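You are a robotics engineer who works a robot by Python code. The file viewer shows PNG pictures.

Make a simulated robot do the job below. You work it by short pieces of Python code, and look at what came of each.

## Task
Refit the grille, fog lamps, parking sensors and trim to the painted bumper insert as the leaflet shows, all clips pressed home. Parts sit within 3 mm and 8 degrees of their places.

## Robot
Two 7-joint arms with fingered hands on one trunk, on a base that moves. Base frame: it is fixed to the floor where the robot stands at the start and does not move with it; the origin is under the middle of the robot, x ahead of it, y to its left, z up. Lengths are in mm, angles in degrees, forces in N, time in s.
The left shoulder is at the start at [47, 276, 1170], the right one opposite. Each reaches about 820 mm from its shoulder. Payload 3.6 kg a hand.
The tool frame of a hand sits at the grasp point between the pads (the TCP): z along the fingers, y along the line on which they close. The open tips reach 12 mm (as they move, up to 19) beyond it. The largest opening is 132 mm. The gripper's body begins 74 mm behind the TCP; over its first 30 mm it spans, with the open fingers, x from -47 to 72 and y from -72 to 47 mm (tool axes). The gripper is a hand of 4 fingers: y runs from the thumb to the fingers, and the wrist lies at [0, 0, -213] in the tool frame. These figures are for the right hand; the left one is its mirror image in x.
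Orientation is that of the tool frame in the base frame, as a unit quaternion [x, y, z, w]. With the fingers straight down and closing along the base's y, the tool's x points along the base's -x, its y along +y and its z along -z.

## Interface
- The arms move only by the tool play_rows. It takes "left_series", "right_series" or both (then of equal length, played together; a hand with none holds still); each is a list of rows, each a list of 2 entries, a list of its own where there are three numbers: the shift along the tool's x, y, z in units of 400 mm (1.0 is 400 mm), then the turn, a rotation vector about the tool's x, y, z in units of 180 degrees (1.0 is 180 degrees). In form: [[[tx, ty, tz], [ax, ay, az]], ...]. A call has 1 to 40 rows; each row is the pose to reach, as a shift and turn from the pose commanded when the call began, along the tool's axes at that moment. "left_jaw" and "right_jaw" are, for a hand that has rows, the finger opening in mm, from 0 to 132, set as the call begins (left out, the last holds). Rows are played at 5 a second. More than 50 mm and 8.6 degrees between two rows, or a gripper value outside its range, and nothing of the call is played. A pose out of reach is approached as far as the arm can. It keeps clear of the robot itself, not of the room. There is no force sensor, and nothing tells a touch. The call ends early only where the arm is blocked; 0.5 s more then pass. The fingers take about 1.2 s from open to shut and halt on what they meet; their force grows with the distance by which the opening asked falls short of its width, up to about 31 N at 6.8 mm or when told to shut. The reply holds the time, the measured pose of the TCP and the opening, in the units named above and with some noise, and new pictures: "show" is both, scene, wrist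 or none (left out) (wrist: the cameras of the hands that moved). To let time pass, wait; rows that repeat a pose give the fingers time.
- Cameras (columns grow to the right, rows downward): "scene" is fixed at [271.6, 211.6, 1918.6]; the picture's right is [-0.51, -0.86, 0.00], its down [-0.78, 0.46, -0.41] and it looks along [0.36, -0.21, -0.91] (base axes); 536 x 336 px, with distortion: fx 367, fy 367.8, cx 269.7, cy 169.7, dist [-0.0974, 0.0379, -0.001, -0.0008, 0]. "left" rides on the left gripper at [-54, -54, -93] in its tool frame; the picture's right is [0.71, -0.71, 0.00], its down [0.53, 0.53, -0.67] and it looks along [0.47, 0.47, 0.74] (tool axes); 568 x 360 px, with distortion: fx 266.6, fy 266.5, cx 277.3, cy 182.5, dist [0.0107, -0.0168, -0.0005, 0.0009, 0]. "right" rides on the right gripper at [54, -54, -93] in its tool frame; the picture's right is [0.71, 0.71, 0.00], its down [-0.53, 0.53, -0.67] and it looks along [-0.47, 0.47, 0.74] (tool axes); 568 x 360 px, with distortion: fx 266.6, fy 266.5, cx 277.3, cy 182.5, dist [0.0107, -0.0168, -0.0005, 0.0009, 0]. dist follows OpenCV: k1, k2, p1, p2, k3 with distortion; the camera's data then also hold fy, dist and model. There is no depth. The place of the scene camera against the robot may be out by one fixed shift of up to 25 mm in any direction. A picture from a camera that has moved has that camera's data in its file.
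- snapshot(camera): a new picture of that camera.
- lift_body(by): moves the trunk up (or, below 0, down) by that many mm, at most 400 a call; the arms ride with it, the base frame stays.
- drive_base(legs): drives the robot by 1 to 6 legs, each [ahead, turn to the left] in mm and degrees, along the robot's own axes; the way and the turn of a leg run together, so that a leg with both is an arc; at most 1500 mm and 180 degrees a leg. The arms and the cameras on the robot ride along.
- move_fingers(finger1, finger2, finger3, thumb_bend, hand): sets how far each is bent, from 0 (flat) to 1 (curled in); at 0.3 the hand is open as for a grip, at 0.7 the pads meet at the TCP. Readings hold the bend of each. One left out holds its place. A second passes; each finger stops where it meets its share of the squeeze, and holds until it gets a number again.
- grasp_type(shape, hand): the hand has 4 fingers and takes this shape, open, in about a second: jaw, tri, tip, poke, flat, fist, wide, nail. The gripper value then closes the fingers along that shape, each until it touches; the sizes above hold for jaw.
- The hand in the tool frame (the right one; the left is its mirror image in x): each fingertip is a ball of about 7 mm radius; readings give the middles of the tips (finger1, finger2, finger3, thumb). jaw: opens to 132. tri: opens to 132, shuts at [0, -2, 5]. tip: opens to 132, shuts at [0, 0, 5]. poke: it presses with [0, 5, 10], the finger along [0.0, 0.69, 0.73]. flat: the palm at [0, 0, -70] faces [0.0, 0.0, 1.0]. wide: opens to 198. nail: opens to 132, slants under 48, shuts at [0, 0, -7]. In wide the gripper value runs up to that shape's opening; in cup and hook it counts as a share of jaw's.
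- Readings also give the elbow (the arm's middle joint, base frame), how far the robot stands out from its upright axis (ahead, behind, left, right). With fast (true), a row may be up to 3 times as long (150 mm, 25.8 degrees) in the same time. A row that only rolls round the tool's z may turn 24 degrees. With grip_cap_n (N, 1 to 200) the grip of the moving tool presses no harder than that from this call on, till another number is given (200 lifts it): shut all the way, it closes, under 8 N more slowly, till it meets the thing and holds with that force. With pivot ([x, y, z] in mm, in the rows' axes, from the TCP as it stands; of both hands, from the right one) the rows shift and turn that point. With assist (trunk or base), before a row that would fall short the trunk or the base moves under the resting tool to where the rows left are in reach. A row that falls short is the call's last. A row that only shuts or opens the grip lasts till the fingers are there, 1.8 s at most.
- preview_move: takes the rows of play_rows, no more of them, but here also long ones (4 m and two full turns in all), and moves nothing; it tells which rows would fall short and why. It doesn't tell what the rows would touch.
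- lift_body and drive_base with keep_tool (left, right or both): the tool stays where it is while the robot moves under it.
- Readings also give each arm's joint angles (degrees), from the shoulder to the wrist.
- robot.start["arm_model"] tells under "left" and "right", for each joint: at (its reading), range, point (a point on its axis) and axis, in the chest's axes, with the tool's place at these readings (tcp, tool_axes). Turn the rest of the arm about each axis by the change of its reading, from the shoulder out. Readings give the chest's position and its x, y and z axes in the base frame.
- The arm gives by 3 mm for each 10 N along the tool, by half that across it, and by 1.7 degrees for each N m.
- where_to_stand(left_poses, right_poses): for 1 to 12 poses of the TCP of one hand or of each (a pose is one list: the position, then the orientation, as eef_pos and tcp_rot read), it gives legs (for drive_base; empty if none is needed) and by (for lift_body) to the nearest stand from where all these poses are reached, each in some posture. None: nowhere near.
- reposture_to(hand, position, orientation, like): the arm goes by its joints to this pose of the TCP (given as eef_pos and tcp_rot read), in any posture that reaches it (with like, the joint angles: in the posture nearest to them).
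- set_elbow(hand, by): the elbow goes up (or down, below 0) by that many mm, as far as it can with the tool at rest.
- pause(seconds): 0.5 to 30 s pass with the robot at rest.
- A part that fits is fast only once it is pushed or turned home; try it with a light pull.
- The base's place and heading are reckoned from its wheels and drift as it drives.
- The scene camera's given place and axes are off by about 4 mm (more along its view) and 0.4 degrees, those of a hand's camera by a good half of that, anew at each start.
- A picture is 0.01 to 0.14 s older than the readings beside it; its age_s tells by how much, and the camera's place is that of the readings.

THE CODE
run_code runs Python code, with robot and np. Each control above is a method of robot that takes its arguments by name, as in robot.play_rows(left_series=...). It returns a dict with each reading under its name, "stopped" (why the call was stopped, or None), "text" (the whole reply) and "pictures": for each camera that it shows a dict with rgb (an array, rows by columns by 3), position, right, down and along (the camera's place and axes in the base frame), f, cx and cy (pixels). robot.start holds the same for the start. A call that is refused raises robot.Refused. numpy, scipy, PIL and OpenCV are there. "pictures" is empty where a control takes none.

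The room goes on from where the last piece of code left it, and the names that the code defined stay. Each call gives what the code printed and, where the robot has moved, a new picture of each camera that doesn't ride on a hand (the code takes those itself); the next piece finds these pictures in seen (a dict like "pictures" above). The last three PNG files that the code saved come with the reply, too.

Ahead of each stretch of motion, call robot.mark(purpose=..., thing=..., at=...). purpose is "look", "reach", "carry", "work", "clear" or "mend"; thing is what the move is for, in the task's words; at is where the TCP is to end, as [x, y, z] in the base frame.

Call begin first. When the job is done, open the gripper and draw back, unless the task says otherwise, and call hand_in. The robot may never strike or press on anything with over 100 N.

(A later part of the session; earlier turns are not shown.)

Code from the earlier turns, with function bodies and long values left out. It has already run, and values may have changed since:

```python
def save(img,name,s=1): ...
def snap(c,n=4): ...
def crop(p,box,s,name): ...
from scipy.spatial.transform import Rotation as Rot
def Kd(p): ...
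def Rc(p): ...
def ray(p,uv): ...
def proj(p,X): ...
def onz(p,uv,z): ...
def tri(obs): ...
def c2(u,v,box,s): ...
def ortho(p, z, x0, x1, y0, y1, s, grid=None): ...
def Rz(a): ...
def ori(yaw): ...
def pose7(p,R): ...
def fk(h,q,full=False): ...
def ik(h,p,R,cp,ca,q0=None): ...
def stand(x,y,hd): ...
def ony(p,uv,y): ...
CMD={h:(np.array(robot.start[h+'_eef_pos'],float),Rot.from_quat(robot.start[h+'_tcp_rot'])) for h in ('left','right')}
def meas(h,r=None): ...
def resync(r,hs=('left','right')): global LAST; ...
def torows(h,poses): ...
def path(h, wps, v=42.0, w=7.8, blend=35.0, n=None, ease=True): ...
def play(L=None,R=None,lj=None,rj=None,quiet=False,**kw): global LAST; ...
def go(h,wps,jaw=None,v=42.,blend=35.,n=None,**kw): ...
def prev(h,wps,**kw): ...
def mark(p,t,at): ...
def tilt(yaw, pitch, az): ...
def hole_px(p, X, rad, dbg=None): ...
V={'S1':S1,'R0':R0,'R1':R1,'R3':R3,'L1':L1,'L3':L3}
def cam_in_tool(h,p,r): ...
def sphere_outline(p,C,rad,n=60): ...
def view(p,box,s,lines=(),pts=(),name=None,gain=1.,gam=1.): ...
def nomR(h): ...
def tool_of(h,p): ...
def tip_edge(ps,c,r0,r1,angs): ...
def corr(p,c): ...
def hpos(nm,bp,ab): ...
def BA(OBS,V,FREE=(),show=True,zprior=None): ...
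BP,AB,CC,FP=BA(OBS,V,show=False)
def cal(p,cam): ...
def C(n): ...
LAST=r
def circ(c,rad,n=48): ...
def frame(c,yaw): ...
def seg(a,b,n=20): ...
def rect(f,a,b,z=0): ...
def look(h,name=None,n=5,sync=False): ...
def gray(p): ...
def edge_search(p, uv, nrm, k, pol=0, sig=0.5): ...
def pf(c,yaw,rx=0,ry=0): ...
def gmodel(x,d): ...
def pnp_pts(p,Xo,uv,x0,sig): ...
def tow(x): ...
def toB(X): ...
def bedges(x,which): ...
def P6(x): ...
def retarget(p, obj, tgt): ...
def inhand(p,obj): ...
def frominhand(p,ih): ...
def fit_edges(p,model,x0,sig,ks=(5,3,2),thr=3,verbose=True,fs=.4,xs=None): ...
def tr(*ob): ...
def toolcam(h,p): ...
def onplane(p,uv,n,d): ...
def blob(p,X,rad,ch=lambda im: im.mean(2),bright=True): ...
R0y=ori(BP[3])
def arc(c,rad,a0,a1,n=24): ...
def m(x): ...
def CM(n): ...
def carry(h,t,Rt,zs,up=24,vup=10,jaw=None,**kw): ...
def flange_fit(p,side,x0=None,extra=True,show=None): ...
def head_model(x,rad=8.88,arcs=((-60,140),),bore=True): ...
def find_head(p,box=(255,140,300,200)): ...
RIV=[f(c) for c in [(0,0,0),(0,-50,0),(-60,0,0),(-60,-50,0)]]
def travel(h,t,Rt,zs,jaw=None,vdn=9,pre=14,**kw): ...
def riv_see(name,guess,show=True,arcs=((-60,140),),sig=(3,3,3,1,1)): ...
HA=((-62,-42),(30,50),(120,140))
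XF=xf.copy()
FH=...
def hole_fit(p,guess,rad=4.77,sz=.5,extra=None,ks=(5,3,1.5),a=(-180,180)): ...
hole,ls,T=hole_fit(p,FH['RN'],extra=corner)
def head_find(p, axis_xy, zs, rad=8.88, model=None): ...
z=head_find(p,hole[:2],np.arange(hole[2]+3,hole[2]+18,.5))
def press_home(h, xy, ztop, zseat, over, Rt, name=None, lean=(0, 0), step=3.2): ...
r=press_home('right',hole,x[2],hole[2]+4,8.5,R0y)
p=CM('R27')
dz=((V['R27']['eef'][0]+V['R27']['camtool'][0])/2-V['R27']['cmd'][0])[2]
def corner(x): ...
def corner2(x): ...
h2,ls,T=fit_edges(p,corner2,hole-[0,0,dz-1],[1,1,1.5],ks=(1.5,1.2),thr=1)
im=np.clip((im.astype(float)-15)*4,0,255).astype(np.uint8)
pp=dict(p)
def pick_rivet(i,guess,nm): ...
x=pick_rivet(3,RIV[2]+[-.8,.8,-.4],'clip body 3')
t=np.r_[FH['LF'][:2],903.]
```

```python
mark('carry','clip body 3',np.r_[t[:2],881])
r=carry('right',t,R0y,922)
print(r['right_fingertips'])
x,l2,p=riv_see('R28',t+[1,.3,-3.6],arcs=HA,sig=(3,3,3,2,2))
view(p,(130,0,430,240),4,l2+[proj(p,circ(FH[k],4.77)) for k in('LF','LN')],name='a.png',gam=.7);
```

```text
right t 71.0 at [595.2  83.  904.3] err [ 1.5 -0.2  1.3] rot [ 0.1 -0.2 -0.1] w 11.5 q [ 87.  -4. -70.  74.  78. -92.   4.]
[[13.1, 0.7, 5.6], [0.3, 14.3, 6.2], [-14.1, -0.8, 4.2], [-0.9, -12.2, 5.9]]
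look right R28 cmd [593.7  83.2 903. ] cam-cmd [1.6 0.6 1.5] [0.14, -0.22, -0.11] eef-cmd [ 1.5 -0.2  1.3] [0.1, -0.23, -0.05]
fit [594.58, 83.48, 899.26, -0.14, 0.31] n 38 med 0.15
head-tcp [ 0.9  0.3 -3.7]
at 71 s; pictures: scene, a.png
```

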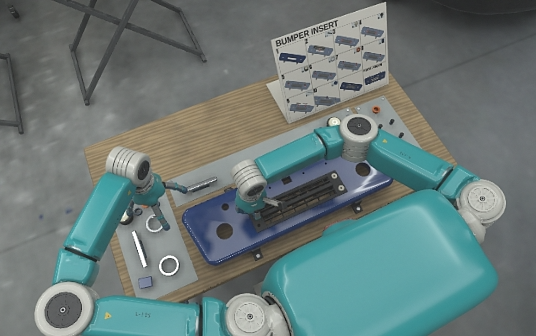

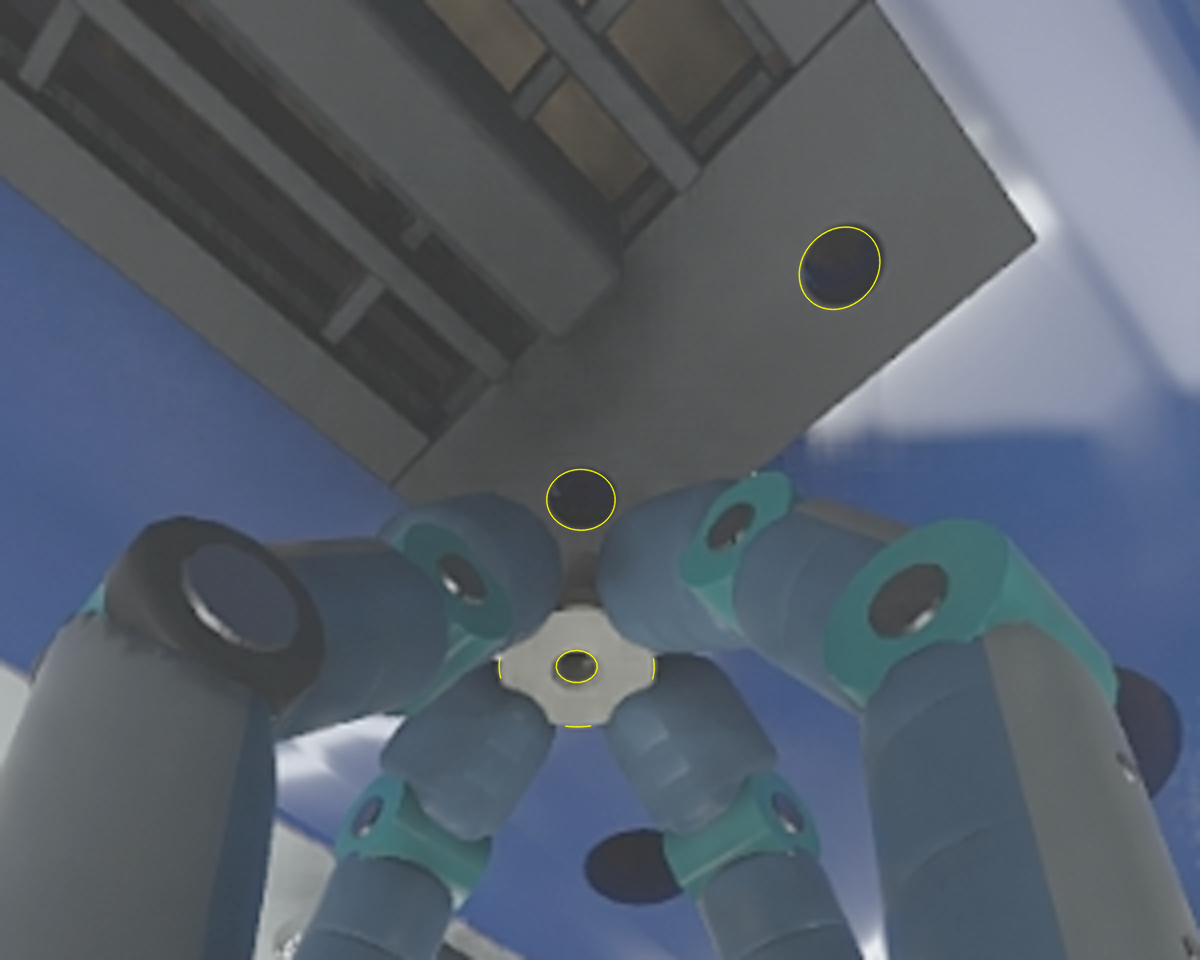

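```python
def mL(x):
    f=pf(x[:3],x[3]); return [f(circ((a_,138,0),4.77,24)) for a_ in(22,-22)]+[f(seg((-38,152,0),(-5,152,0),15)),f(seg((40,80,0),(40,115,0),15))]
xl,ls,T=fit_edges(p,mL,XF[:4],[3,3,2,.3],ks=(3,1.5))
f=pf(xl[:3],xl[3]); FH['LF']=f((22,138,0)); FH['LN']=f((-22,138,0)); hole=FH['LF']; print(hole,FH['LN'])
def set_rivet(hole,x,nm):
    off=x[:3]-CMD['right'][0]
    t=hole-off+[0,0,14.3]
    r=go('right',[(t+[0,0,11],R0y,7),(t,R0y,4)],blend=2)
    print(r['right_fingertips'])
    x,l2,p=riv_see(nm+'a',t+off,arcs=HA,sig=(3,3,3,4,4))
    i1=view(p,(215,100,335,220),5,l2,gam=.7)
    uv,ax=find_head(p,(255,145,295,200)); print(uv,proj(p,t+off))
    if np.linalg.norm(uv-proj(p,t+off))>4: save(i1,'a.png'); raise Exception('head moved')
    r=play(R=[CMD['right']],rj=29)
    p=look('right',nm+'b'); p=CM(nm+'b')
    z=head_find(p,hole[:2],np.arange(hole[2]+3,hole[2]+18,.5))
    x,l2,T=fit_edges(p,lambda x:head_model(x),np.r_[hole[:2],z,0,0],[2,2,3,6,6],ks=(3,2.5,1.5)); print('head-hole',x[:3]-hole)
    save(np.hstack([i1,view(p,(215,100,335,220),5,l2,gam=.7)]),'a.png')
    return x
x=set_rivet(hole,x,'R29')
```

```text
fit [557.71, -52.14, 863.05, -5.62] n 78 med 0.1
[593.1  83.  863. ] [549.3  87.4 863. ]
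right t 72.7 at [594.1  82.  882.5] err [ 1.9 -0.7  1.4] rot [ 0.1 -0.2 -0.1] w 12.2 q [ 85.  -5. -72.  74.  76. -91.   3.]
[[14.0, 0.0, 5.1], [0.4, 13.5, 6.8], [-12.6, -0.7, 5.3], [0.0, -12.8, 5.6]]
look right R29a cmd [592.2  82.7 881.1] cam-cmd [ 2.2 -0.9  1.6] [0.22, -0.18, -0.07] eef-cmd [ 1.9 -0.7  1.4] [0.1, -0.23, -0.05]
fit [592.1, 82.61, 877.36, 0.13, -0.14] n 38 med 0.11
head-tcp [-0.1 -0.1 -3.7]
[274.3 164.7] [273.7 166.9]
right t 73.9 at [594.1  82.2 882.6] err [ 1.9 -0.5  1.5] rot [ 0.2 -0.2 -0.1] w 28.8 q [ 85.  -5. -72.  74.  76. -91.   3.]
look right R29b cmd [592.2  82.7 881.1] cam-cmd [ 2.2 -0.8  1.7] [0.25, -0.18, -0.07] eef-cmd [ 1.9 -0.5  1.5] [0.22, -0.24, -0.05]
fit [593.01, 82.85, 866.35, 0.25, -0.05] n 53 med 0.13
head-hole [-0.1 -0.2  3.3]
at 74 s; pictures: scene, a.png
```

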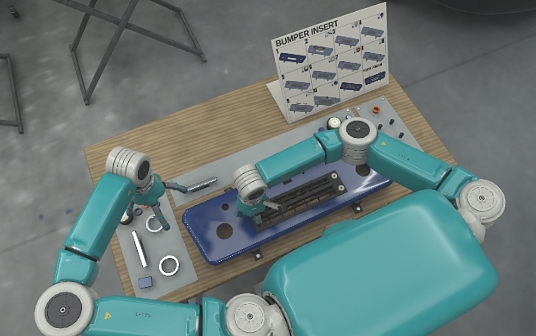

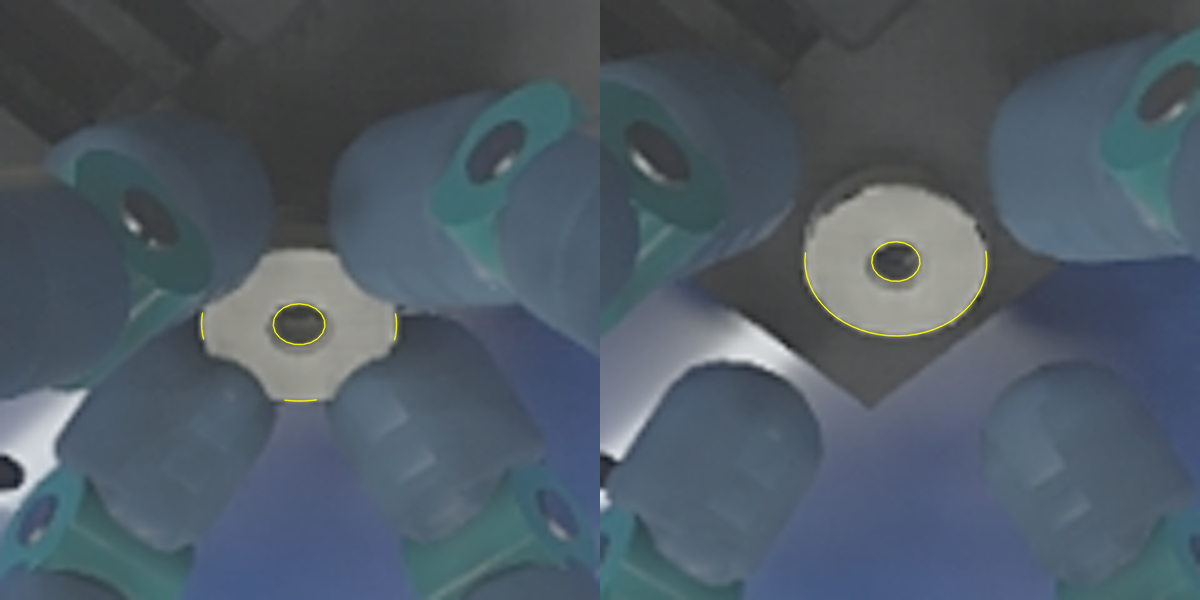

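```python
mark('work','clip body 3',np.r_[hole[:2],hole[2]+10])
r=press_home('right',hole,x[2],hole[2]+4,7,R0y)
print(r['right_fingertips'])
def pick_rivet(i,guess,nm):
    gp=guess+[0,0,4.3]
    mark('reach',nm,gp)
    r=travel('right',gp,R0y,918,jaw=32)
    x,l2,p=riv_see('Ra%d'%i,guess)
    i1=view(p,(225,115,325,215),5,l2,gam=.8)
    assert np.linalg.norm(x[:3]-guess)<4
    gp=x[:3]+[0,0,4.3]
    r=play(R=[(gp,R0y),(gp,R0y)],rj=15,grip_cap_n=6)
    print(r['right_fingertips'])
    x,l2,p=riv_see('Rb%d'%i,gp-[0,0,4.],arcs=HA,sig=(3,3,3,2,2))
    i2=view(p,(225,115,325,215),5,l2,gam=.8)
    save(np.hstack([i1,i2]),'b.png')
    return x
x=pick_rivet(4,RIV[3]+[-.7,.3,-.4],'clip body 4')
```

```text
right t 75.2 at [595.5  82.8 877.1] err [ 2.4 -0.2  3.4] rot [ 0.3 -0.4 -0.2] w 7.2 q [ 85.  -5. -72.  73.  76. -90.   3.]
[[11.7, -0.2, 5.4], [-0.2, 9.7, 4.9], [-8.2, -0.4, 5.4], [0.4, -8.7, 3.7]]
right t 79.9 at [ 468.2 -491.1  824.3] err [-0.4 -0.9 -1.1] rot [ 0.3 -0.4 -0.1] w 33.5 q [ 33. 102. -64. 131.  76. -56. -44.]
look right Ra4 cmd [ 468.6 -490.2  825.4] cam-cmd [-0.3  0.3  0.8] [0.26, -0.27, -0.14] eef-cmd [-0.4 -0.9 -1.1] [0.33, -0.36, -0.05]
fit [469.38, -490.6, 821.51, -0.08, -0.01] n 53 med 0.1
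head-tcp [ 0.8 -0.4 -3.9]
right t 81.1 at [ 468.8 -489.5  825.3] err [-0.6  1.1 -0.5] rot [ 0.3 -0.4 -0.1] w 18.7 q [ 33. 102. -64. 131.  77. -56. -45.]
[[13.1, 0.0, 4.3], [-0.5, 13.9, 3.8], [-14.2, -0.4, 4.3], [-1.0, -13.8, 4.2]]
look right Rb4 cmd [ 469.4 -490.6  825.8] cam-cmd [-0.   1.  -0.8] [0.25, -0.36, -0.11] eef-cmd [-0.6  1.1 -0.5] [0.33, -0.36, -0.05]
fit [469.85, -490.07, 822.1, -0.14, 0.04] n 38 med 0.2
head-tcp [ 0.5  0.5 -3.7]
at 81 s; pictures: scene, b.png
```

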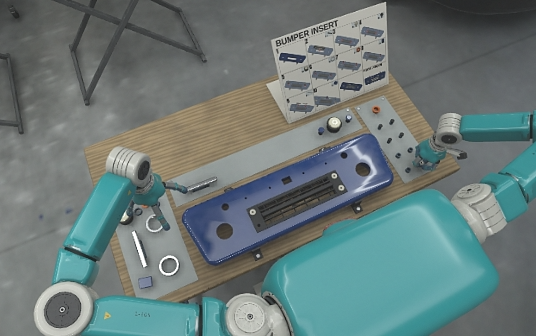

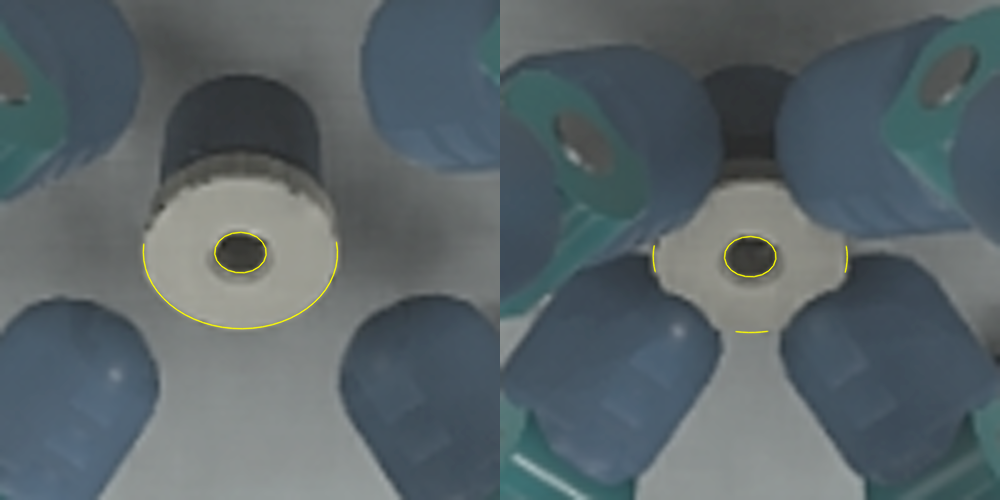

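```python
t=np.r_[FH['LN'][:2]-[.3,.3],903.]
prev('right',[(CMD['right'][0]+[0,0,95],R0y),(t+[0,0,20],R0y),(t,R0y),(t-[0,0,35],R0y)])
mark('carry','clip body 4',np.r_[t[:2],881])
r=carry('right',t,R0y,922)
print(r['right_fingertips'])
x,l2,p=riv_see('R30',t+[.5,.5,-3.6],arcs=HA,sig=(3,3,3,2,2))
def exLN(x):
    f=pf(x,xl[3]); return [f(seg((-18,-60,0),(-18,10,0),25)),f(seg((-16,14,0),(-8,14,0),8)),f(seg((-8,-20.4,0),(3,-20.4,0),8))]
hole,ls,T=hole_fit(p,FH['LN'],extra=exLN,ks=(3,1.5))
view(p,(130,0,430,240),4,l2+ls,name='a.png',gam=.7);
```

```text
right hand would fall short: row 6, 7, 8 (row 6: joint 4, 6 at its end (1 is at the shoulder); short by 12.0 mm and 1.0 degrees; the last pose is in reach with the trunk moved by -250.0 mm; with assist the robot looks for a place from which the rows are in reach)
right fingertips at the last pose, as now bent (base frame): [[538.0, 88.0, 865.0], [552.0, 100.0, 865.0], [565.0, 85.0, 865.0], [550.0, 74.0, 865.0]]
right t 84.9 at [ 499.3 -285.4  922.7] err [ -49.7 -372.5   19.7] rot [-0.  -0.2 -0.4] w 18.0 q [-66. 147.  64. 137.  96. -57.  -7.]
[[13.1, 0.0, 4.3], [-0.5, 13.9, 3.8], [-14.2, -0.4, 4.3], [-1.0, -13.8, 4.2]]
look right R30 cmd [549.   87.1 903. ] cam-cmd [ -50.4 -371.9   20.6] [0.08, -0.18, -0.39] eef-cmd [ -49.7 -372.5   19.7] [-0.01, -0.23, -0.4]
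fit [549.75, 87.28, 899.6, -0.29, 0.23] n 38 med 0.1
head-tcp [ 0.7  0.2 -3.4]
fit [549.84, 88.62, 863.03] n 28 med 0.4
at 85 s; pictures: scene, a.png
```

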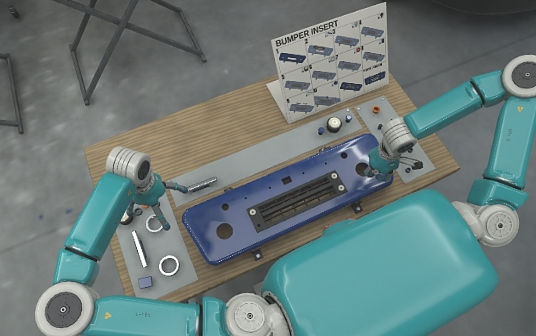

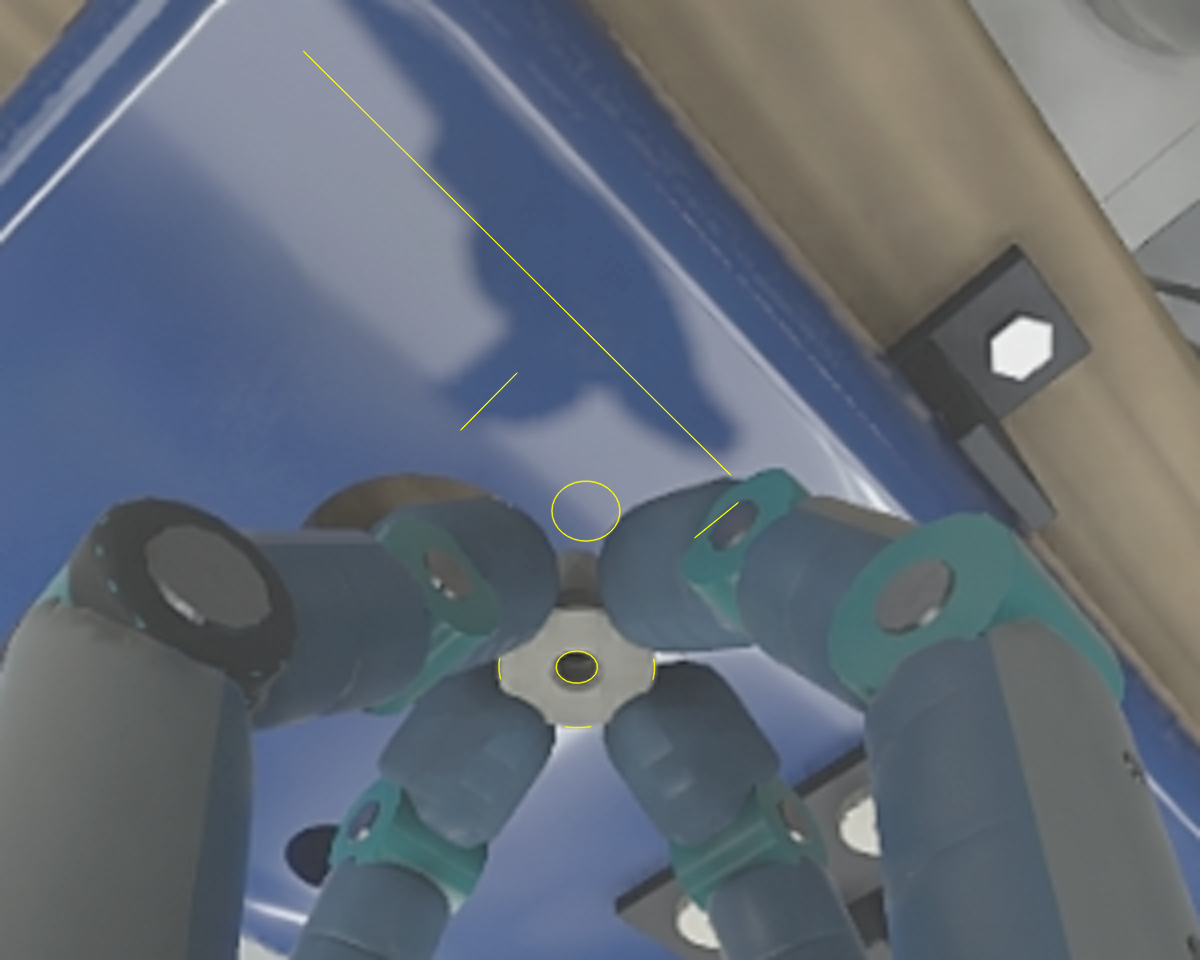

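```python
print(r['text'])
a,Ra=V['R30']['camtool']; e,Re=V['R30']['eef']
CMD['right']=((a+e)/2,Rot.from_quat([Ra.as_quat(),Re.as_quat()]).mean())
wp=[(np.array([585,-240,925.]),R0y),(t+[15,-40,20],R0y),(t,R0y),(t-[0,0,35],R0y)]
prev('right',wp)
```

```text
t: 84.9
left_eef_pos: [698.1, 299.2, 1018.8]
left_tcp_rot: [-0.672, 0.741, 0.0, 0.0]
left_width: 132.1
left_shape: jaw
left_bend: [0.3, 0.3, 0.3, 0.3]
left_fingertips: [[-72.8, 0.0, 4.6], [0.1, 72.6, 5.7], [72.6, 0.1, 4.8], [-0.7, -72.8, 4.5]]
left_joint angles: [83.4, 85.2, -72.6, 110.0, -76.8, 88.7, 43.0]
left_elbow: [485.6, 498.3, 1235.7]
right_eef_pos: [499.3, -285.4, 922.7]
right_tcp_rot: [0.053, 0.999, 0.0, 0.002]
right_width: 18.0
right_shape: jaw
right_bend: [0.67, 0.66, 0.66, 0.65]
right_fingertips: [[13.1, 0.0, 4.3], [-0.5, 13.9, 3.8], [-14.2, -0.4, 4.3], [-1.0, -13.8, 4.2]]
right_joint angles: [-66.0, 146.9, 64.0, 137.1, 95.7, -56.9, -6.8]
right_elbow: [413.6, -514.3, 1291.6]
right hand out of reach, approached as far as the arm can: row 10 (row 10: joint 1, 2 at its end (1 is at the shoulder); short by 4.0 mm and 0.0 degrees)
right joints allow a turn about the tool's z of: [180.0, -160.0]
trunk travel left (down, up): [-424.0, 252.0]
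robot x, y, heading: [242.2, -26.9, -5.5]
stands out: [502.0, 253.0, 619.0, 545.0]
chest position: [249.9, -28.2, 1145.7]
chest axes: [[0.9949, -0.0961, -0.0302], [0.0961, 0.9954, -0.0002], [0.03, -0.0027, 0.9995]]
right hand would fall short: row 1, 2, 3, 4, 5, 6, 7, 8, 9, 10, 11, 12 (row 1: joint 1, 2 at its end (1 is at the shoulder); short by 19.0 mm and 0.0 degrees; the last pose is in reach with the trunk moved by -250.0 mm; with assist the robot looks for a place from which the rows are in reach)
right fingertips at the last pose, as now bent (base frame): [[534.0, 88.0, 864.0], [548.0, 100.0, 864.0], [561.0, 85.0, 864.0], [545.0, 73.0, 864.0]]
at 85 s; pictures: scene
```

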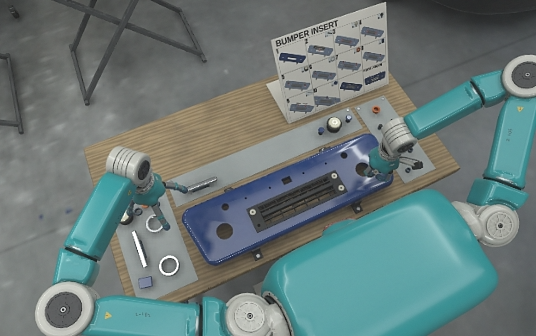

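```python
def chest(r=None):
    r=r or LAST; return np.array(r['chest position']),np.array(r['chest axes']).T
cp,ca=chest(); q0=np.array(LAST['right_joint angles'])
for tg in [(590,-260,1000),(560,-400,1000),(590,-150,990)]:
    q1,e=ik('right',tg,R0y,cp,ca,q0=[70,55,-65,120,85,-88,-5]); print(tg,q1,e)
    for s in np.linspace(0,1,7):
        P_,Rt=fk('right',q0+(q1-q0)*s); print('  ',cp+ca@P_,(ca@Rt)[:,2].round(2))
a=CMD['right'][0]
for d in [(0,0,70),(-10,-40,70),(-20,-100,70)]:
    prev('right',[(a+d,R0y)])
```

```text
(590, -260, 1000) [ 78.9  60.6 -60.3 123.6  97.1 -95.6 -10. ] 2.7713987463446058e-05
   [ 497.9 -285.1  925.4] [ 0.  0. -1.]
   [ 537.7 -401.   982.6] [ 0.1 -0.2 -1. ]
   [ 538.9 -467.7 1012.6] [ 0.2 -0.2 -1. ]
   [ 544.2 -471.9 1003.7] [ 0.2 -0.  -1. ]
   [ 567.3 -417.7  986.9] [ 0.2  0.1 -1. ]
   [ 587.3 -333.1  986.4] [ 0.1  0.2 -1. ]
   [ 590. -260. 1000.] [ 0.  0. -1.]
(560, -400, 1000) [ 65.8  87.9 -53.3 127.6 100.7 -90.5 -33.7] 8.334831814405132e-05
   [ 497.9 -285.1  925.4] [ 0.  0. -1.]
   [ 530.5 -387.   972.3] [ 0.1 -0.2 -1. ]
   [ 532.1 -457.5 1009.3] [ 0.1 -0.2 -1. ]
   [ 525.7 -489.  1018.2] [ 0.2 -0.2 -1. ]
   [ 529.9 -481.6 1008. ] [ 0.1 -0.1 -1. ]
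   [ 544.8 -445.5  998. ] [ 0.1  0.  -1. ]
   [ 560. -400. 1000.] [ 0. -0. -1.]
(590, -150, 990) [ 83.   39.5 -62.2 116.5  92.7 -98.2   3.4] 3.903592008258735e-05
   [ 497.9 -285.1  925.4] [ 0.  0. -1.]
   [ 545.3 -413.2  988.7] [ 0.2 -0.1 -1. ]
   [ 548.1 -480.  1010.4] [ 0.2 -0.1 -1. ]
   [ 565.  -463.3  987.4] [ 0.3  0.1 -1. ]
   [ 599.6 -369.5  969.5] [ 0.2  0.3 -0.9]
   [ 611.  -244.4  977.4] [ 0.   0.3 -0.9]
   [ 590. -150.  990.] [ 0.  0. -1.]
every row is in reach
right fingertips at the last pose, as now bent (base frame): [[484.0, -285.0, 988.0], [499.0, -272.0, 988.0], [511.0, -288.0, 988.0], [496.0, -299.0, 988.0]]
every row is in reach
right fingertips at the last pose, as now bent (base frame): [[474.0, -325.0, 988.0], [489.0, -312.0, 988.0], [501.0, -328.0, 988.0], [486.0, -339.0, 988.0]]
every row is in reach
right fingertips at the last pose, as now bent (base frame): [[465.0, -385.0, 988.0], [479.0, -372.0, 988.0], [492.0, -388.0, 988.0], [476.0, -399.0, 988.0]]
at 85 s; pictures: scene
```

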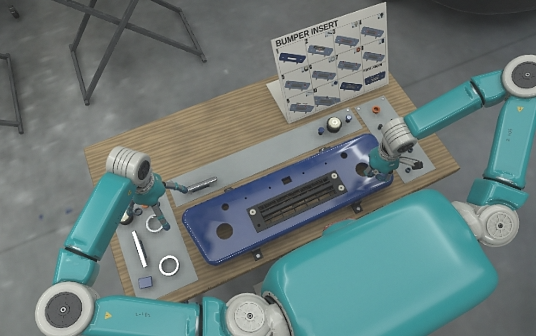

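```python
mark('mend','clip body 4',(590,-260,990))
r=go('right',[(a+[0,0,42],R0y,25)])
r=robot.reposture_to(hand='right',position=[590,-260,990],orientation=[float(v) for v in R0y.as_quat()],like=[77,60,-61,124,95,-95,-10]); LAST=r
print(r['stopped'],r['t'],r['right_eef_pos'],r['right_joint angles'],r['right_fingertips'])
CMD['right']=(np.array([590,-260,990.]),R0y)
x,l2,p=riv_see('R31',CMD['right'][0]+[.6,.3,-3.5],arcs=HA,sig=(3,3,3,2,2))
view(p,(0,0,568,300),2.5,l2+[proj(p,circ(hpos('lampR',BP,AB),24))],name='a.png',gam=.7)
wp=[(t+[10,-30,22],R0y),(t,R0y,14)]
prev('right',wp+[(t-[0,0,35],R0y)])
```

```text
right t 86.0 at [ 497.5 -286.3  965. ] err [-1.5 -1.2 -0.1] rot [ 0.3 -0.2  0.2] w 18.3 q [-58. 144.  65. 138. 105. -60. -12.]
Traceback (most recent call last):
  File "code62", line 3, in <module>
    r=robot.reposture_to(hand='right',position=[590,-260,990],orientation=[float(v) for v in R0y.as_quat()],like=[77,60,-61,124,95,-95,-10]); LAST=r
Refused: it found no way there; nothing moved
at 86 s; pictures: scene
```

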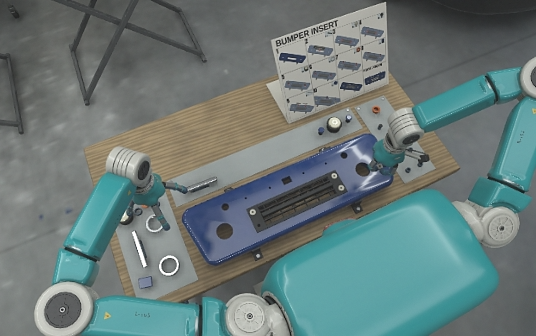

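```python
cp,ca=chest(); q0=np.array(LAST['right_joint angles'])
for tg in [(590,-320,985),(580,-370,985),(560,-420,985)]:
    q1,e=ik('right',tg,R0y,cp,ca,q0=[65,70,-58,125,95,-90,-20])
    try:
        mark('mend','clip body 4',tg)
        r=robot.reposture_to(hand='right',position=list(tg),orientation=[float(v) for v in R0y.as_quat()],like=[float(v) for v in q1]); LAST=r
        CMD['right']=(np.array(tg,float),R0y); break
    except robot.Refused as ex: print(tg,ex)
print(r['stopped'],r['t'],r['right_eef_pos'],r['right_joint angles'],r['right_fingertips'])
x,l2,p=riv_see('R31',CMD['right'][0]+[.6,.3,-3.5],arcs=HA,sig=(3,3,3,2,2))
view(p,(0,0,568,300),2.5,l2+[proj(p,circ(hpos('lampR',BP,AB),24))],name='a.png',gam=.7)
wp=[(np.array([605,-220,960.]),R0y),(t+[10,-30,22],R0y),(t,R0y,14)]
prev('right',wp+[(t-[0,0,35],R0y)])
```

```text
(590, -320, 985) it found no way there; nothing moved
(580, -370, 985) it found no way there; nothing moved
(560, -420, 985) it found no way there; nothing moved
None 86.0 [497.5, -286.3, 965.0] [-58.5, 143.7, 64.7, 137.5, 105.1, -59.9, -12.1] [[13.1, 0.0, 4.3], [-0.5, 13.9, 3.8], [-14.2, -0.4, 4.3], [-1.0, -13.8, 4.2]]
look right R31 cmd [ 499.  -285.1  965.1] cam-cmd [-1.5 -0.6 -0.8] [0.22, -0.14, 0.22] eef-cmd [-1.5 -1.2 -0.1] [0.33, -0.25, 0.18]
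fit [499.72, -284.8, 961.77, -0.22, 0.34] n 38 med 0.13
head-tcp [ 0.8  0.3 -3.4]
right hand would fall short: row 2, 3, 4, 5, 6, 7, 8, 9, 10, 11, 12, 13, 14 (row 2: joint 1, 2 at its end (1 is at the shoulder); short by 33.0 mm and 0.0 degrees; the last pose is in reach with the trunk moved by -250.0 mm; with assist the robot looks for a place from which the rows are in reach)
right fingertips at the last pose, as now bent (base frame): [[534.0, 87.0, 864.0], [548.0, 100.0, 864.0], [561.0, 85.0, 864.0], [545.0, 73.0, 864.0]]
at 86 s; pictures: scene, a.png
```

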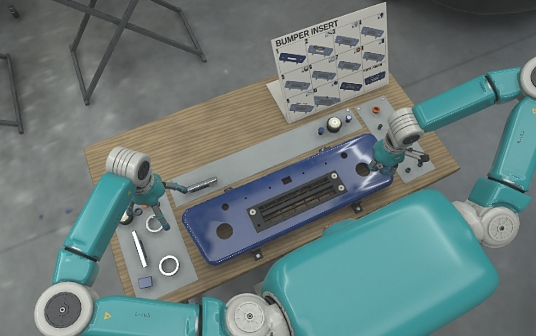

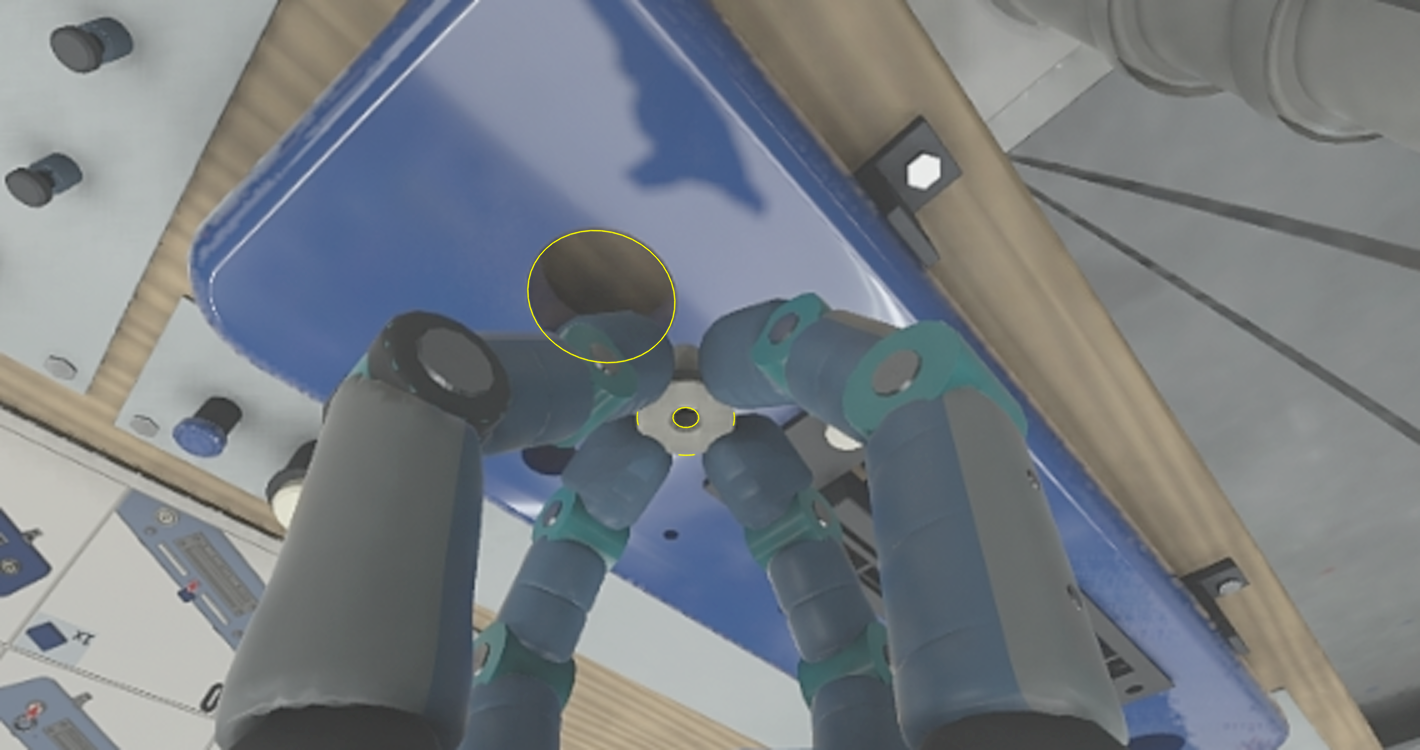

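```python
def prevt(h,wps,**kw):
    ps=path(h,wps,**kw)
    if len(ps)>40: ps=[ps[int(i)] for i in np.linspace(0,len(ps)-1,40)]
    return robot.preview_move(**{h+'_series':torows(h,ps)})['text'].split('\nright fingertips')[0].split('\nleft fingertips')[0]
tail=[(np.array([610,-230,935.]),R0y),(t+[10,-30,22],R0y),(t,R0y,14),(t-[0,0,35],R0y)]
for via in [[(490,-400,950),(590,-400,940)],[(480,-450,950),(590,-440,940)],[(470,-500,930),(590,-470,930)],[(470,-520,900),(590,-490,930)],[(440,-540,950),(590,-500,940)],[(470,-580,950),(600,-520,940)],[(500,-430,1050),(600,-400,1000)],[(470,-500,1030),(600,-450,980)]]:
    print(via,prevt('right',[(np.array(v,float),R0y) for v in via]+tail)[:170])
```

```text
[(490, -400, 950), (590, -400, 940)] right hand would fall short: row 7, 8, 9, 10, 11, 12, 13, 14, 15, 16, 17, 18, 19, 20 (row 7: joint 1, 2 at its end (1 is at the shoulder); short by 19.0 mm and 0.0 degree
[(480, -450, 950), (590, -440, 940)] right hand would fall short: row 10, 11, 12, 13, 14, 15, 16, 17, 18, 19, 20, 21, 22, 23 (row 10: joint 1, 2 at its end (1 is at the shoulder); short by 36.0 mm and 0.0 de
[(470, -500, 930), (590, -470, 930)] right hand would fall short: row 12, 13, 14, 15, 16, 17, 18, 19, 20, 21, 22, 23, 24, 25 (row 12: joint 1, 2 at its end (1 is at the shoulder); short by 32.0 mm and 0.0 de
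[(470, -520, 900), (590, -490, 930)] right hand would fall short: row 13, 14, 15, 16, 17, 18, 19, 20, 21, 22, 23, 24, 25, 26 (row 13: joint 1, 2 at its end (1 is at the shoulder); short by 31.0 mm and 0.0 de
[(440, -540, 950), (590, -500, 940)] right hand would fall short: row 15, 16, 17, 18, 19, 20, 21, 22, 23, 24, 25, 26, 27, 28 (row 15: joint 1, 2 at its end (1 is at the shoulder); short by 39.0 mm and 0.0 de
[(470, -580, 950), (600, -520, 940)] right hand would fall short: row 16, 17, 18, 19, 20, 21, 22, 23, 24, 25, 26, 27, 28, 29 (row 16: joint 1, 2 at its end (1 is at the shoulder); short by 42.0 mm and 0.0 de
[(500, -430, 1050), (600, -400, 1000)] right hand would fall short: row 9, 10, 11, 12, 13, 14, 15, 16, 17, 18, 19, 20, 21, 22 (row 9: joint 1, 2 at its end (1 is at the shoulder); short by 14.0 mm and 0.0 degr
[(470, -500, 1030), (600, -450, 980)] right hand would fall short: row 12, 13, 14, 15, 16, 17, 18, 19, 20, 21, 22, 23, 24, 25 (row 12: joint 1, 2 at its end (1 is at the shoulder); short by 16.0 mm and 0.0 de
at 86 s; pictures: scene
```

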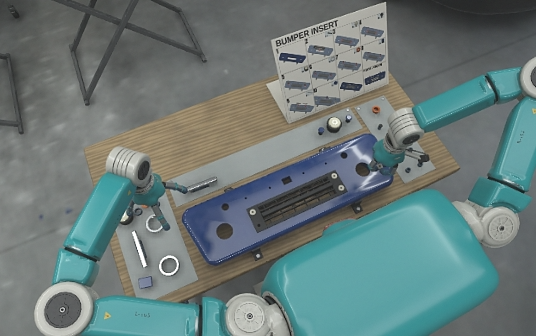

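```python
cp,ca=chest()
def elbow(h,q): return cp+ca@fk(h,q,True)[2][3]
for tg in [(480,-420,950),(470,-480,950),(500,-500,950),(530,-540,950),(560,-560,950)]:
    print(tg)
    for g in ([-58,144,65,138,105,-60,-12],[-20,125,10,135,90,-55,-30],[33,102,-64,131,76,-56,-44],[20,90,-30,131,76,-70,-44]):
        q,e=ik('right',tg,R0y,cp,ca,q0=g); print('   ',np.round(q),round(e,1),elbow('right',q))
```

```text
(480, -420, 950)
    [-56. 118.  51. 136.  99. -67. -37.] 0.0 [ 276.6 -595.  1271.5]
    [-26. 127.  17. 138. 105. -56. -40.] 0.0 [ 287.  -569.6 1318.4]
    [ 35. 101. -35. 142.  95. -79. -34.] 0.0 [ 275.3 -618.5 1213. ]
    [ 17.  88. -10. 141.  92. -94. -34.] 0.0 [ 275.9 -624.2 1141.7]
(470, -480, 950)
    [-54. 106.  47. 132.  98. -73. -51.] 0.0 [ 223.5 -609.5 1241.9]
    [ 20. 118. -31. 136. 102. -63. -52.] 0.0 [ 234.4 -593.5 1286.8]
    [ 42. 115. -52. 137. 100. -67. -51.] 0.0 [ 230.4 -600.8 1271.3]
    [-17.  96.  17. 134.  95. -85. -49.] 0.0 [ 218.8 -621.9 1186. ]
(500, -500, 950)
    [-53. 111.  45. 124. 101. -70. -56.] 0.0 [ 246.5 -604.8 1255.1]
    [-13. 117.   1. 126. 105. -64. -57.] 0.0 [ 254.2 -594.  1283.3]
    [ 42. 110. -50. 130. 100. -71. -55.] 0.0 [ 247.2 -608.7 1252.7]
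    [  3. 109. -10. 127. 101. -72. -55.] 0.0 [ 245.2 -610.2 1244.8]
(530, -540, 950)
    [-50. 116.  38. 113. 106. -67. -66.] 0.0 [ 266.4 -598.6 1266.9]
    [-27. 125.   9. 114. 114. -58. -70.] 0.0 [ 281.8 -577.6 1306.9]
    [ 43. 107. -51. 119. 101. -74. -63.] 0.0 [ 260.3 -613.3 1238.1]
    [ 12. 100. -14. 117.  97. -82. -62.] 0.0 [ 254.8 -621.1 1200.8]
(560, -560, 950)
    [-51. 123.  34. 103. 113. -63. -73.] 0.0 [ 298.6 -584.7 1284.7]
    [-40. 129.  18. 104. 120. -57. -77.] 0.0 [ 310.5 -568.5 1309.4]
    [ 47. 101. -53. 110.  99. -78. -67.] 0.0 [ 282.  -616.8 1219.9]
    [ 29.  97. -30. 109.  96. -84. -66.] 0.0 [ 278.7 -621.5 1192. ]
at 86 s; pictures: none, as the robot has not moved
```

```python
tg=np.array([495,-435,955.])
print(prevt('right',[(tg,R0y)]))
mark('mend','clip body 4',tg)
r=go('right',[(tg,R0y)])
r=robot.set_elbow(hand='right',by=-150); LAST=r
print(r['stopped'],r['t'],r['right_eef_pos'],r['right_joint angles'],r['right_elbow'],r['right_fingertips'])
print([l for l in r['text'].split('\n') if l.split(':')[0] not in r])
tail=[(np.array([600,-300,935.]),R0y),(t+[10,-30,22],R0y),(t,R0y,14)]
print(prevt('right',tail+[(t-[0,0,35],R0y)]))
```

```text
every row is in reach
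right t 87.5 at [ 494.3 -436.3  953.7] err [-0.7 -1.3 -1.3] rot [ 0.3 -0.1  0.3] w 18.3 q [-48. 117.  42. 132. 102. -67. -43.]
None 88.4 [493.8, -436.9, 954.8] [-54.8, 117.0, 49.3, 132.2, 100.8, -67.5, -42.7] [275.5, -597.0, 1271.6] [[13.1, 0.0, 4.3], [-0.5, 13.9, 3.8], [-14.2, -0.4, 4.3], [-1.0, -13.8, 4.2]]
[]
right hand would fall short: row 4, 5, 6, 7, 8, 9, 10, 11, 12, 13, 14, 15, 16, 17 (row 4: joint 1, 2 at its end (1 is at the shoulder); short by 5.0 mm and 0.0 degrees; the last pose is in reach with the trunk moved by -250.0 mm; with assist the robot looks for a place from which the rows are in reach)
at 88 s; pictures: scene
```

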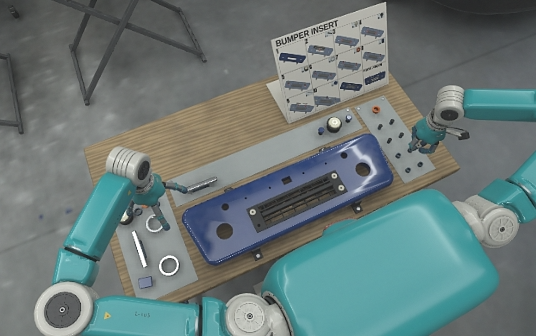

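```python
cp,ca=chest(); q0=np.array(LAST['right_joint angles']); done=False
for tg in [(590,-340,960),(560,-400,960),(530,-430,960),(500,-440,960)]:
    q1,e=ik('right',tg,R0y,cp,ca,q0=[50,85,-50,128,88,-85,-28])
    dev=[fk('right',q0+(q1-q0)*s) for s in np.linspace(0,1,9)]
    print(tg,q1,np.round([(cp+ca@d[0])[2] for d in dev]),np.round([np.degrees(np.arccos(-(ca@d[1])[2,2])) for d in dev]))
    try:
        mark('mend','clip body 4',tg)
        r=robot.reposture_to(hand='right',position=list(tg),orientation=[float(v) for v in R0y.as_quat()],like=[float(v) for v in q1]); LAST=r
        CMD['right']=(np.array(tg,float),R0y); done=True; break
    except robot.Refused as ex: print(tg,ex)
print(r['stopped'],r['t'],r['right_eef_pos'],r['right_joint angles'],r['right_fingertips'])
if done:
    tail=[(np.array([605,-270,935.]),R0y),(t+[10,-30,22],R0y),(t,R0y,14)]
    print(prevt('right',tail+[(t-[0,0,35],R0y)]))
    x,l2,p=riv_see('R32',CMD['right'][0]+[.6,.3,-3.5],arcs=HA,sig=(3,3,3,2,2))
    view(p,(0,0,568,300),2.5,l2,name='a.png',gam=.7)
```

```text
code67:5: RuntimeWarning: invalid value encountered in arccos
  print(tg,q1,np.round([(cp+ca@d[0])[2] for d in dev]),np.round([np.degrees(np.arccos(-(ca@d[1])[2,2])) for d in dev]))
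(590, -340, 960) [ 62.8  70.7 -52.8 124.4  90.5 -94.6 -23.6] [956. 965. 965. 959. 951. 945. 944. 949. 960.] [nan  2.  4.  5.  7.  9.  9.  6. nan]
(590, -340, 960) it found no way there; nothing moved
(560, -400, 960) [ 53.1  83.4 -45.9 128.1  92.9 -90.9 -32.9] [956. 964. 966. 964. 960. 955. 953. 954. 960.] [nan  2.  3.  3.  4.  4.  4.  3. nan]
(560, -400, 960) it found no way there; nothing moved
(530, -430, 960) [ 45.8  93.3 -41.9 131.7  95.4 -85.5 -38.2] [956. 962. 965. 965. 963. 960. 958. 958. 960.] [nan  2.  2.  3.  2.  2.  2.  1. nan]
(530, -430, 960) it found no way there; nothing moved
(500, -440, 960) [ 27.5  97.7 -24.3 135.6  96.5 -84.3 -39.9] [956. 961. 964. 965. 965. 963. 962. 960. 960.] [nan  1.  2.  2.  2.  2.  1. nan nan]
None 91.8 [499.8, -439.8, 960.4] [28.3, 98.2, -24.3, 135.7, 97.4, -84.7, -39.9] [[13.1, 0.0, 4.3], [-0.5, 13.9, 3.8], [-14.2, -0.4, 4.3], [-1.0, -13.8, 4.2]]
every row is in reach
look right R32 cmd [ 500. -440.  960.] cam-cmd [ 0.5  0.7 -0.1] [-0.09, 0.33, -0.01] eef-cmd [-0.2  0.2  0.4] [0.02, 0.34, 0.06]
fit [500.44, -440.07, 957.12, 0.04, -0.03] n 38 med 0.09
head-tcp [ 0.4 -0.1 -2.9]
at 92 s; pictures: scene, a.png
```

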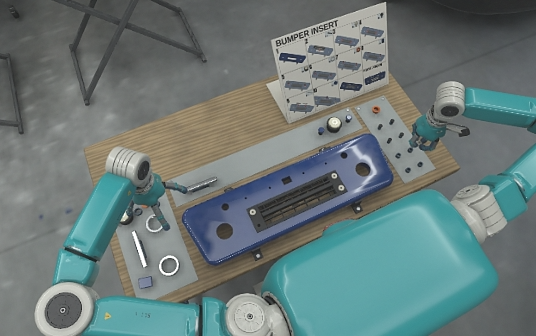

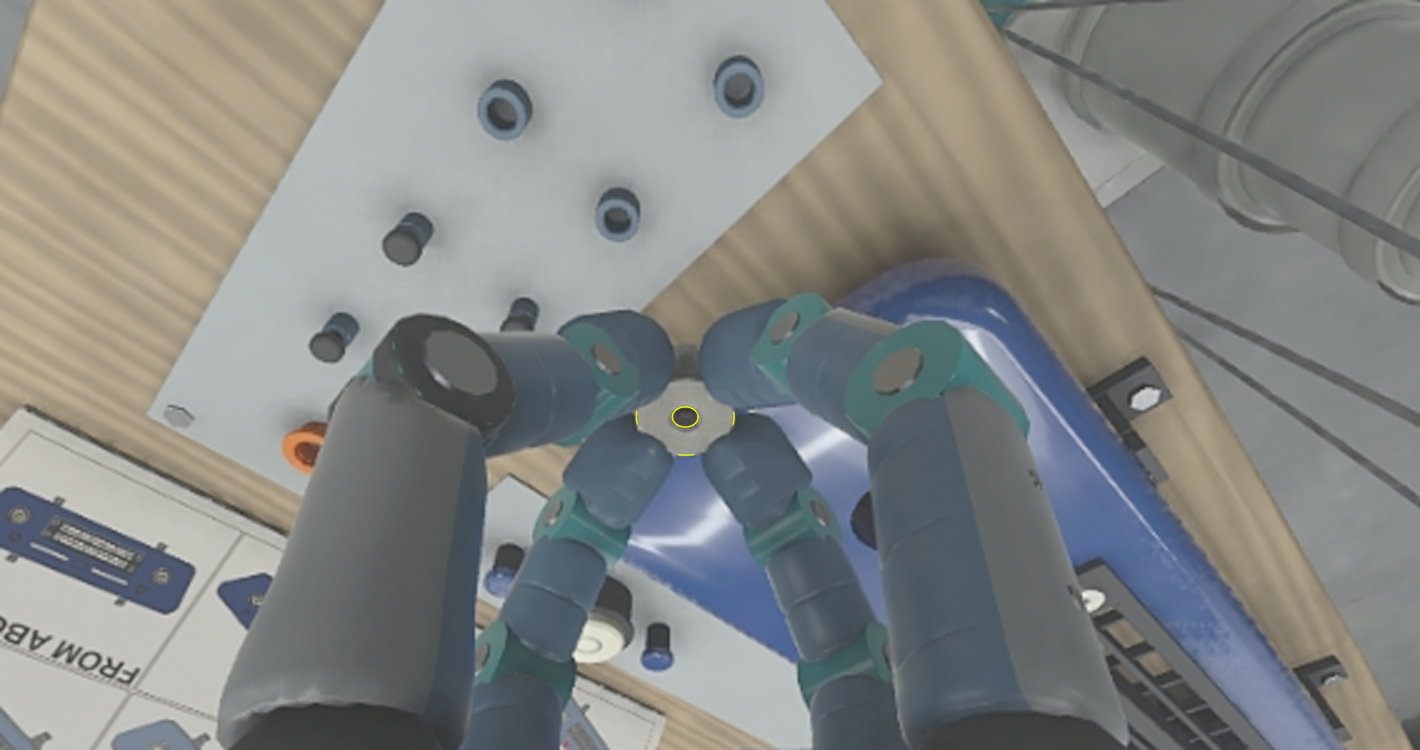

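```python
def check(h,ps):
    q=ps if len(ps)<=40 else [ps[int(i)] for i in np.linspace(0,len(ps)-1,40)]
    tx=robot.preview_move(**{h+'_series':torows(h,q)})['text']
    if not tx.startswith('every row is in reach'): raise Exception('preview: '+tx)
def go(h,wps,jaw=None,v=42.,blend=35.,n=None,**kw):
    ps=path(h,wps,v=v,blend=blend,n=n); check(h,ps)
    return play(L=ps,lj=jaw,**kw) if h=='left' else play(R=ps,rj=jaw,**kw)
t=np.r_[FH['LN'][:2]+[.5,0],903.]
mark('carry','clip body 4',np.r_[t[:2],881])
r=go('right',[(np.array([610,-280,935.]),R0y),(t+[6,-20,20],R0y),(t,R0y,14)],blend=[90,14])
print(r['right_fingertips'])
x,l2,p=riv_see('R33',t+[.4,0,-3.],arcs=HA,sig=(3,3,3,2,2))
hole,ls,T=hole_fit(p,FH['LN']+[1,0,0],extra=exLN,ks=(5,3,1.5))
view(p,(130,0,430,240),4,l2+ls,name='a.png',gam=.7);
```

```text
right t 95.5 at [550.3  86.3 902.8] err [ 0.5 -1.1 -0.2] rot [ 0.1 -0.2 -0.1] w 17.5 q [ 86.  -5. -70.  82.  78. -94.  12.]
[[13.1, 0.0, 4.3], [-0.5, 13.9, 3.8], [-14.2, -0.4, 4.3], [-1.0, -13.8, 4.2]]
look right R33 cmd [549.8  87.4 903. ] cam-cmd [ 1.2 -0.6  0.3] [0.09, -0.18, -0.01] eef-cmd [ 0.5 -1.1 -0.2] [0.1, -0.23, -0.05]
fit [550.61, 87.48, 899.81, 0.07, 0.12] n 38 med 0.05
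head-tcp [ 0.8  0.1 -3.2]
fit [550.81, 87.64, 862.94] n 72 med 0.17
at 95 s; pictures: scene, a.png
```

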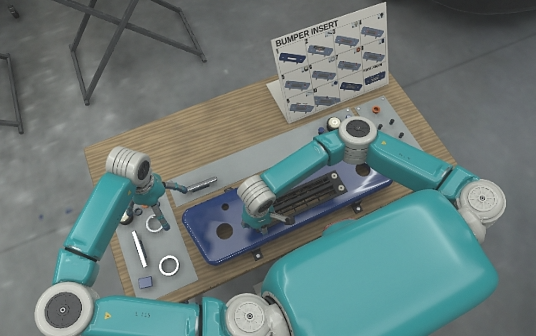

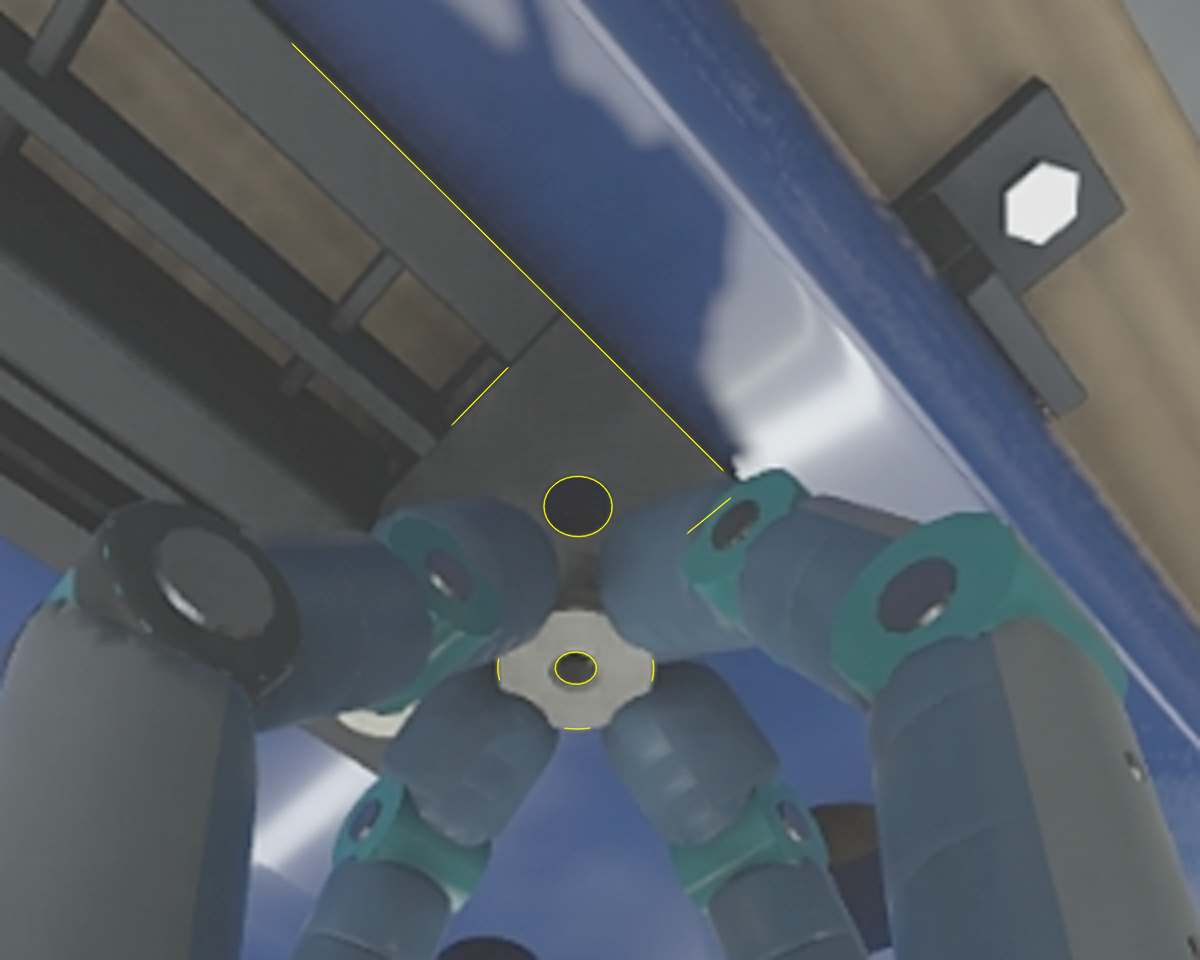

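```python
hole,ls,T=hole_fit(p,np.array([550.3,87.5,864.2]),extra=exLN,ks=(3,1.5),sz=.7)
FH['LN']=hole
x=set_rivet(hole,x,'R34')
```

```text
fit [550.51, 87.33, 863.81] n 72 med 0.22
Traceback (most recent call last):
  File "code69", line 3, in <module>
    x=set_rivet(hole,x,'R34')
  File "code57", line 8, in set_rivet
    r=go('right',[(t+[0,0,11],R0y,7),(t,R0y,4)],blend=2)
  File "code68", line 6, in go
    ps=path(h,wps,v=v,blend=blend,n=n); check(h,ps)
                                        ~~~~~^^^^^^
  File "code68", line 4, in check
    if not tx.startswith('every row is in reach'): raise Exception('preview: '+tx)
                                                   ^^^^^^^^^^^^^^^^^^^^^^^^^^^^^^^
Exception: preview: right hand would fall short: row 5, 6 (row 5: the arm would meet the robot's body; short by 3.0 mm and 0.0 degrees; the last pose is in reach with the trunk moved by -250.0 mm; with assist the robot looks for a place from which the rows are in reach)
right fingertips at the last pose, as now bent (base frame): [[537.0, 88.0, 877.0], [551.0, 101.0, 877.0], [564.0, 86.0, 877.0], [548.0, 74.0, 877.0]]
at 95 s; pictures: scene
```

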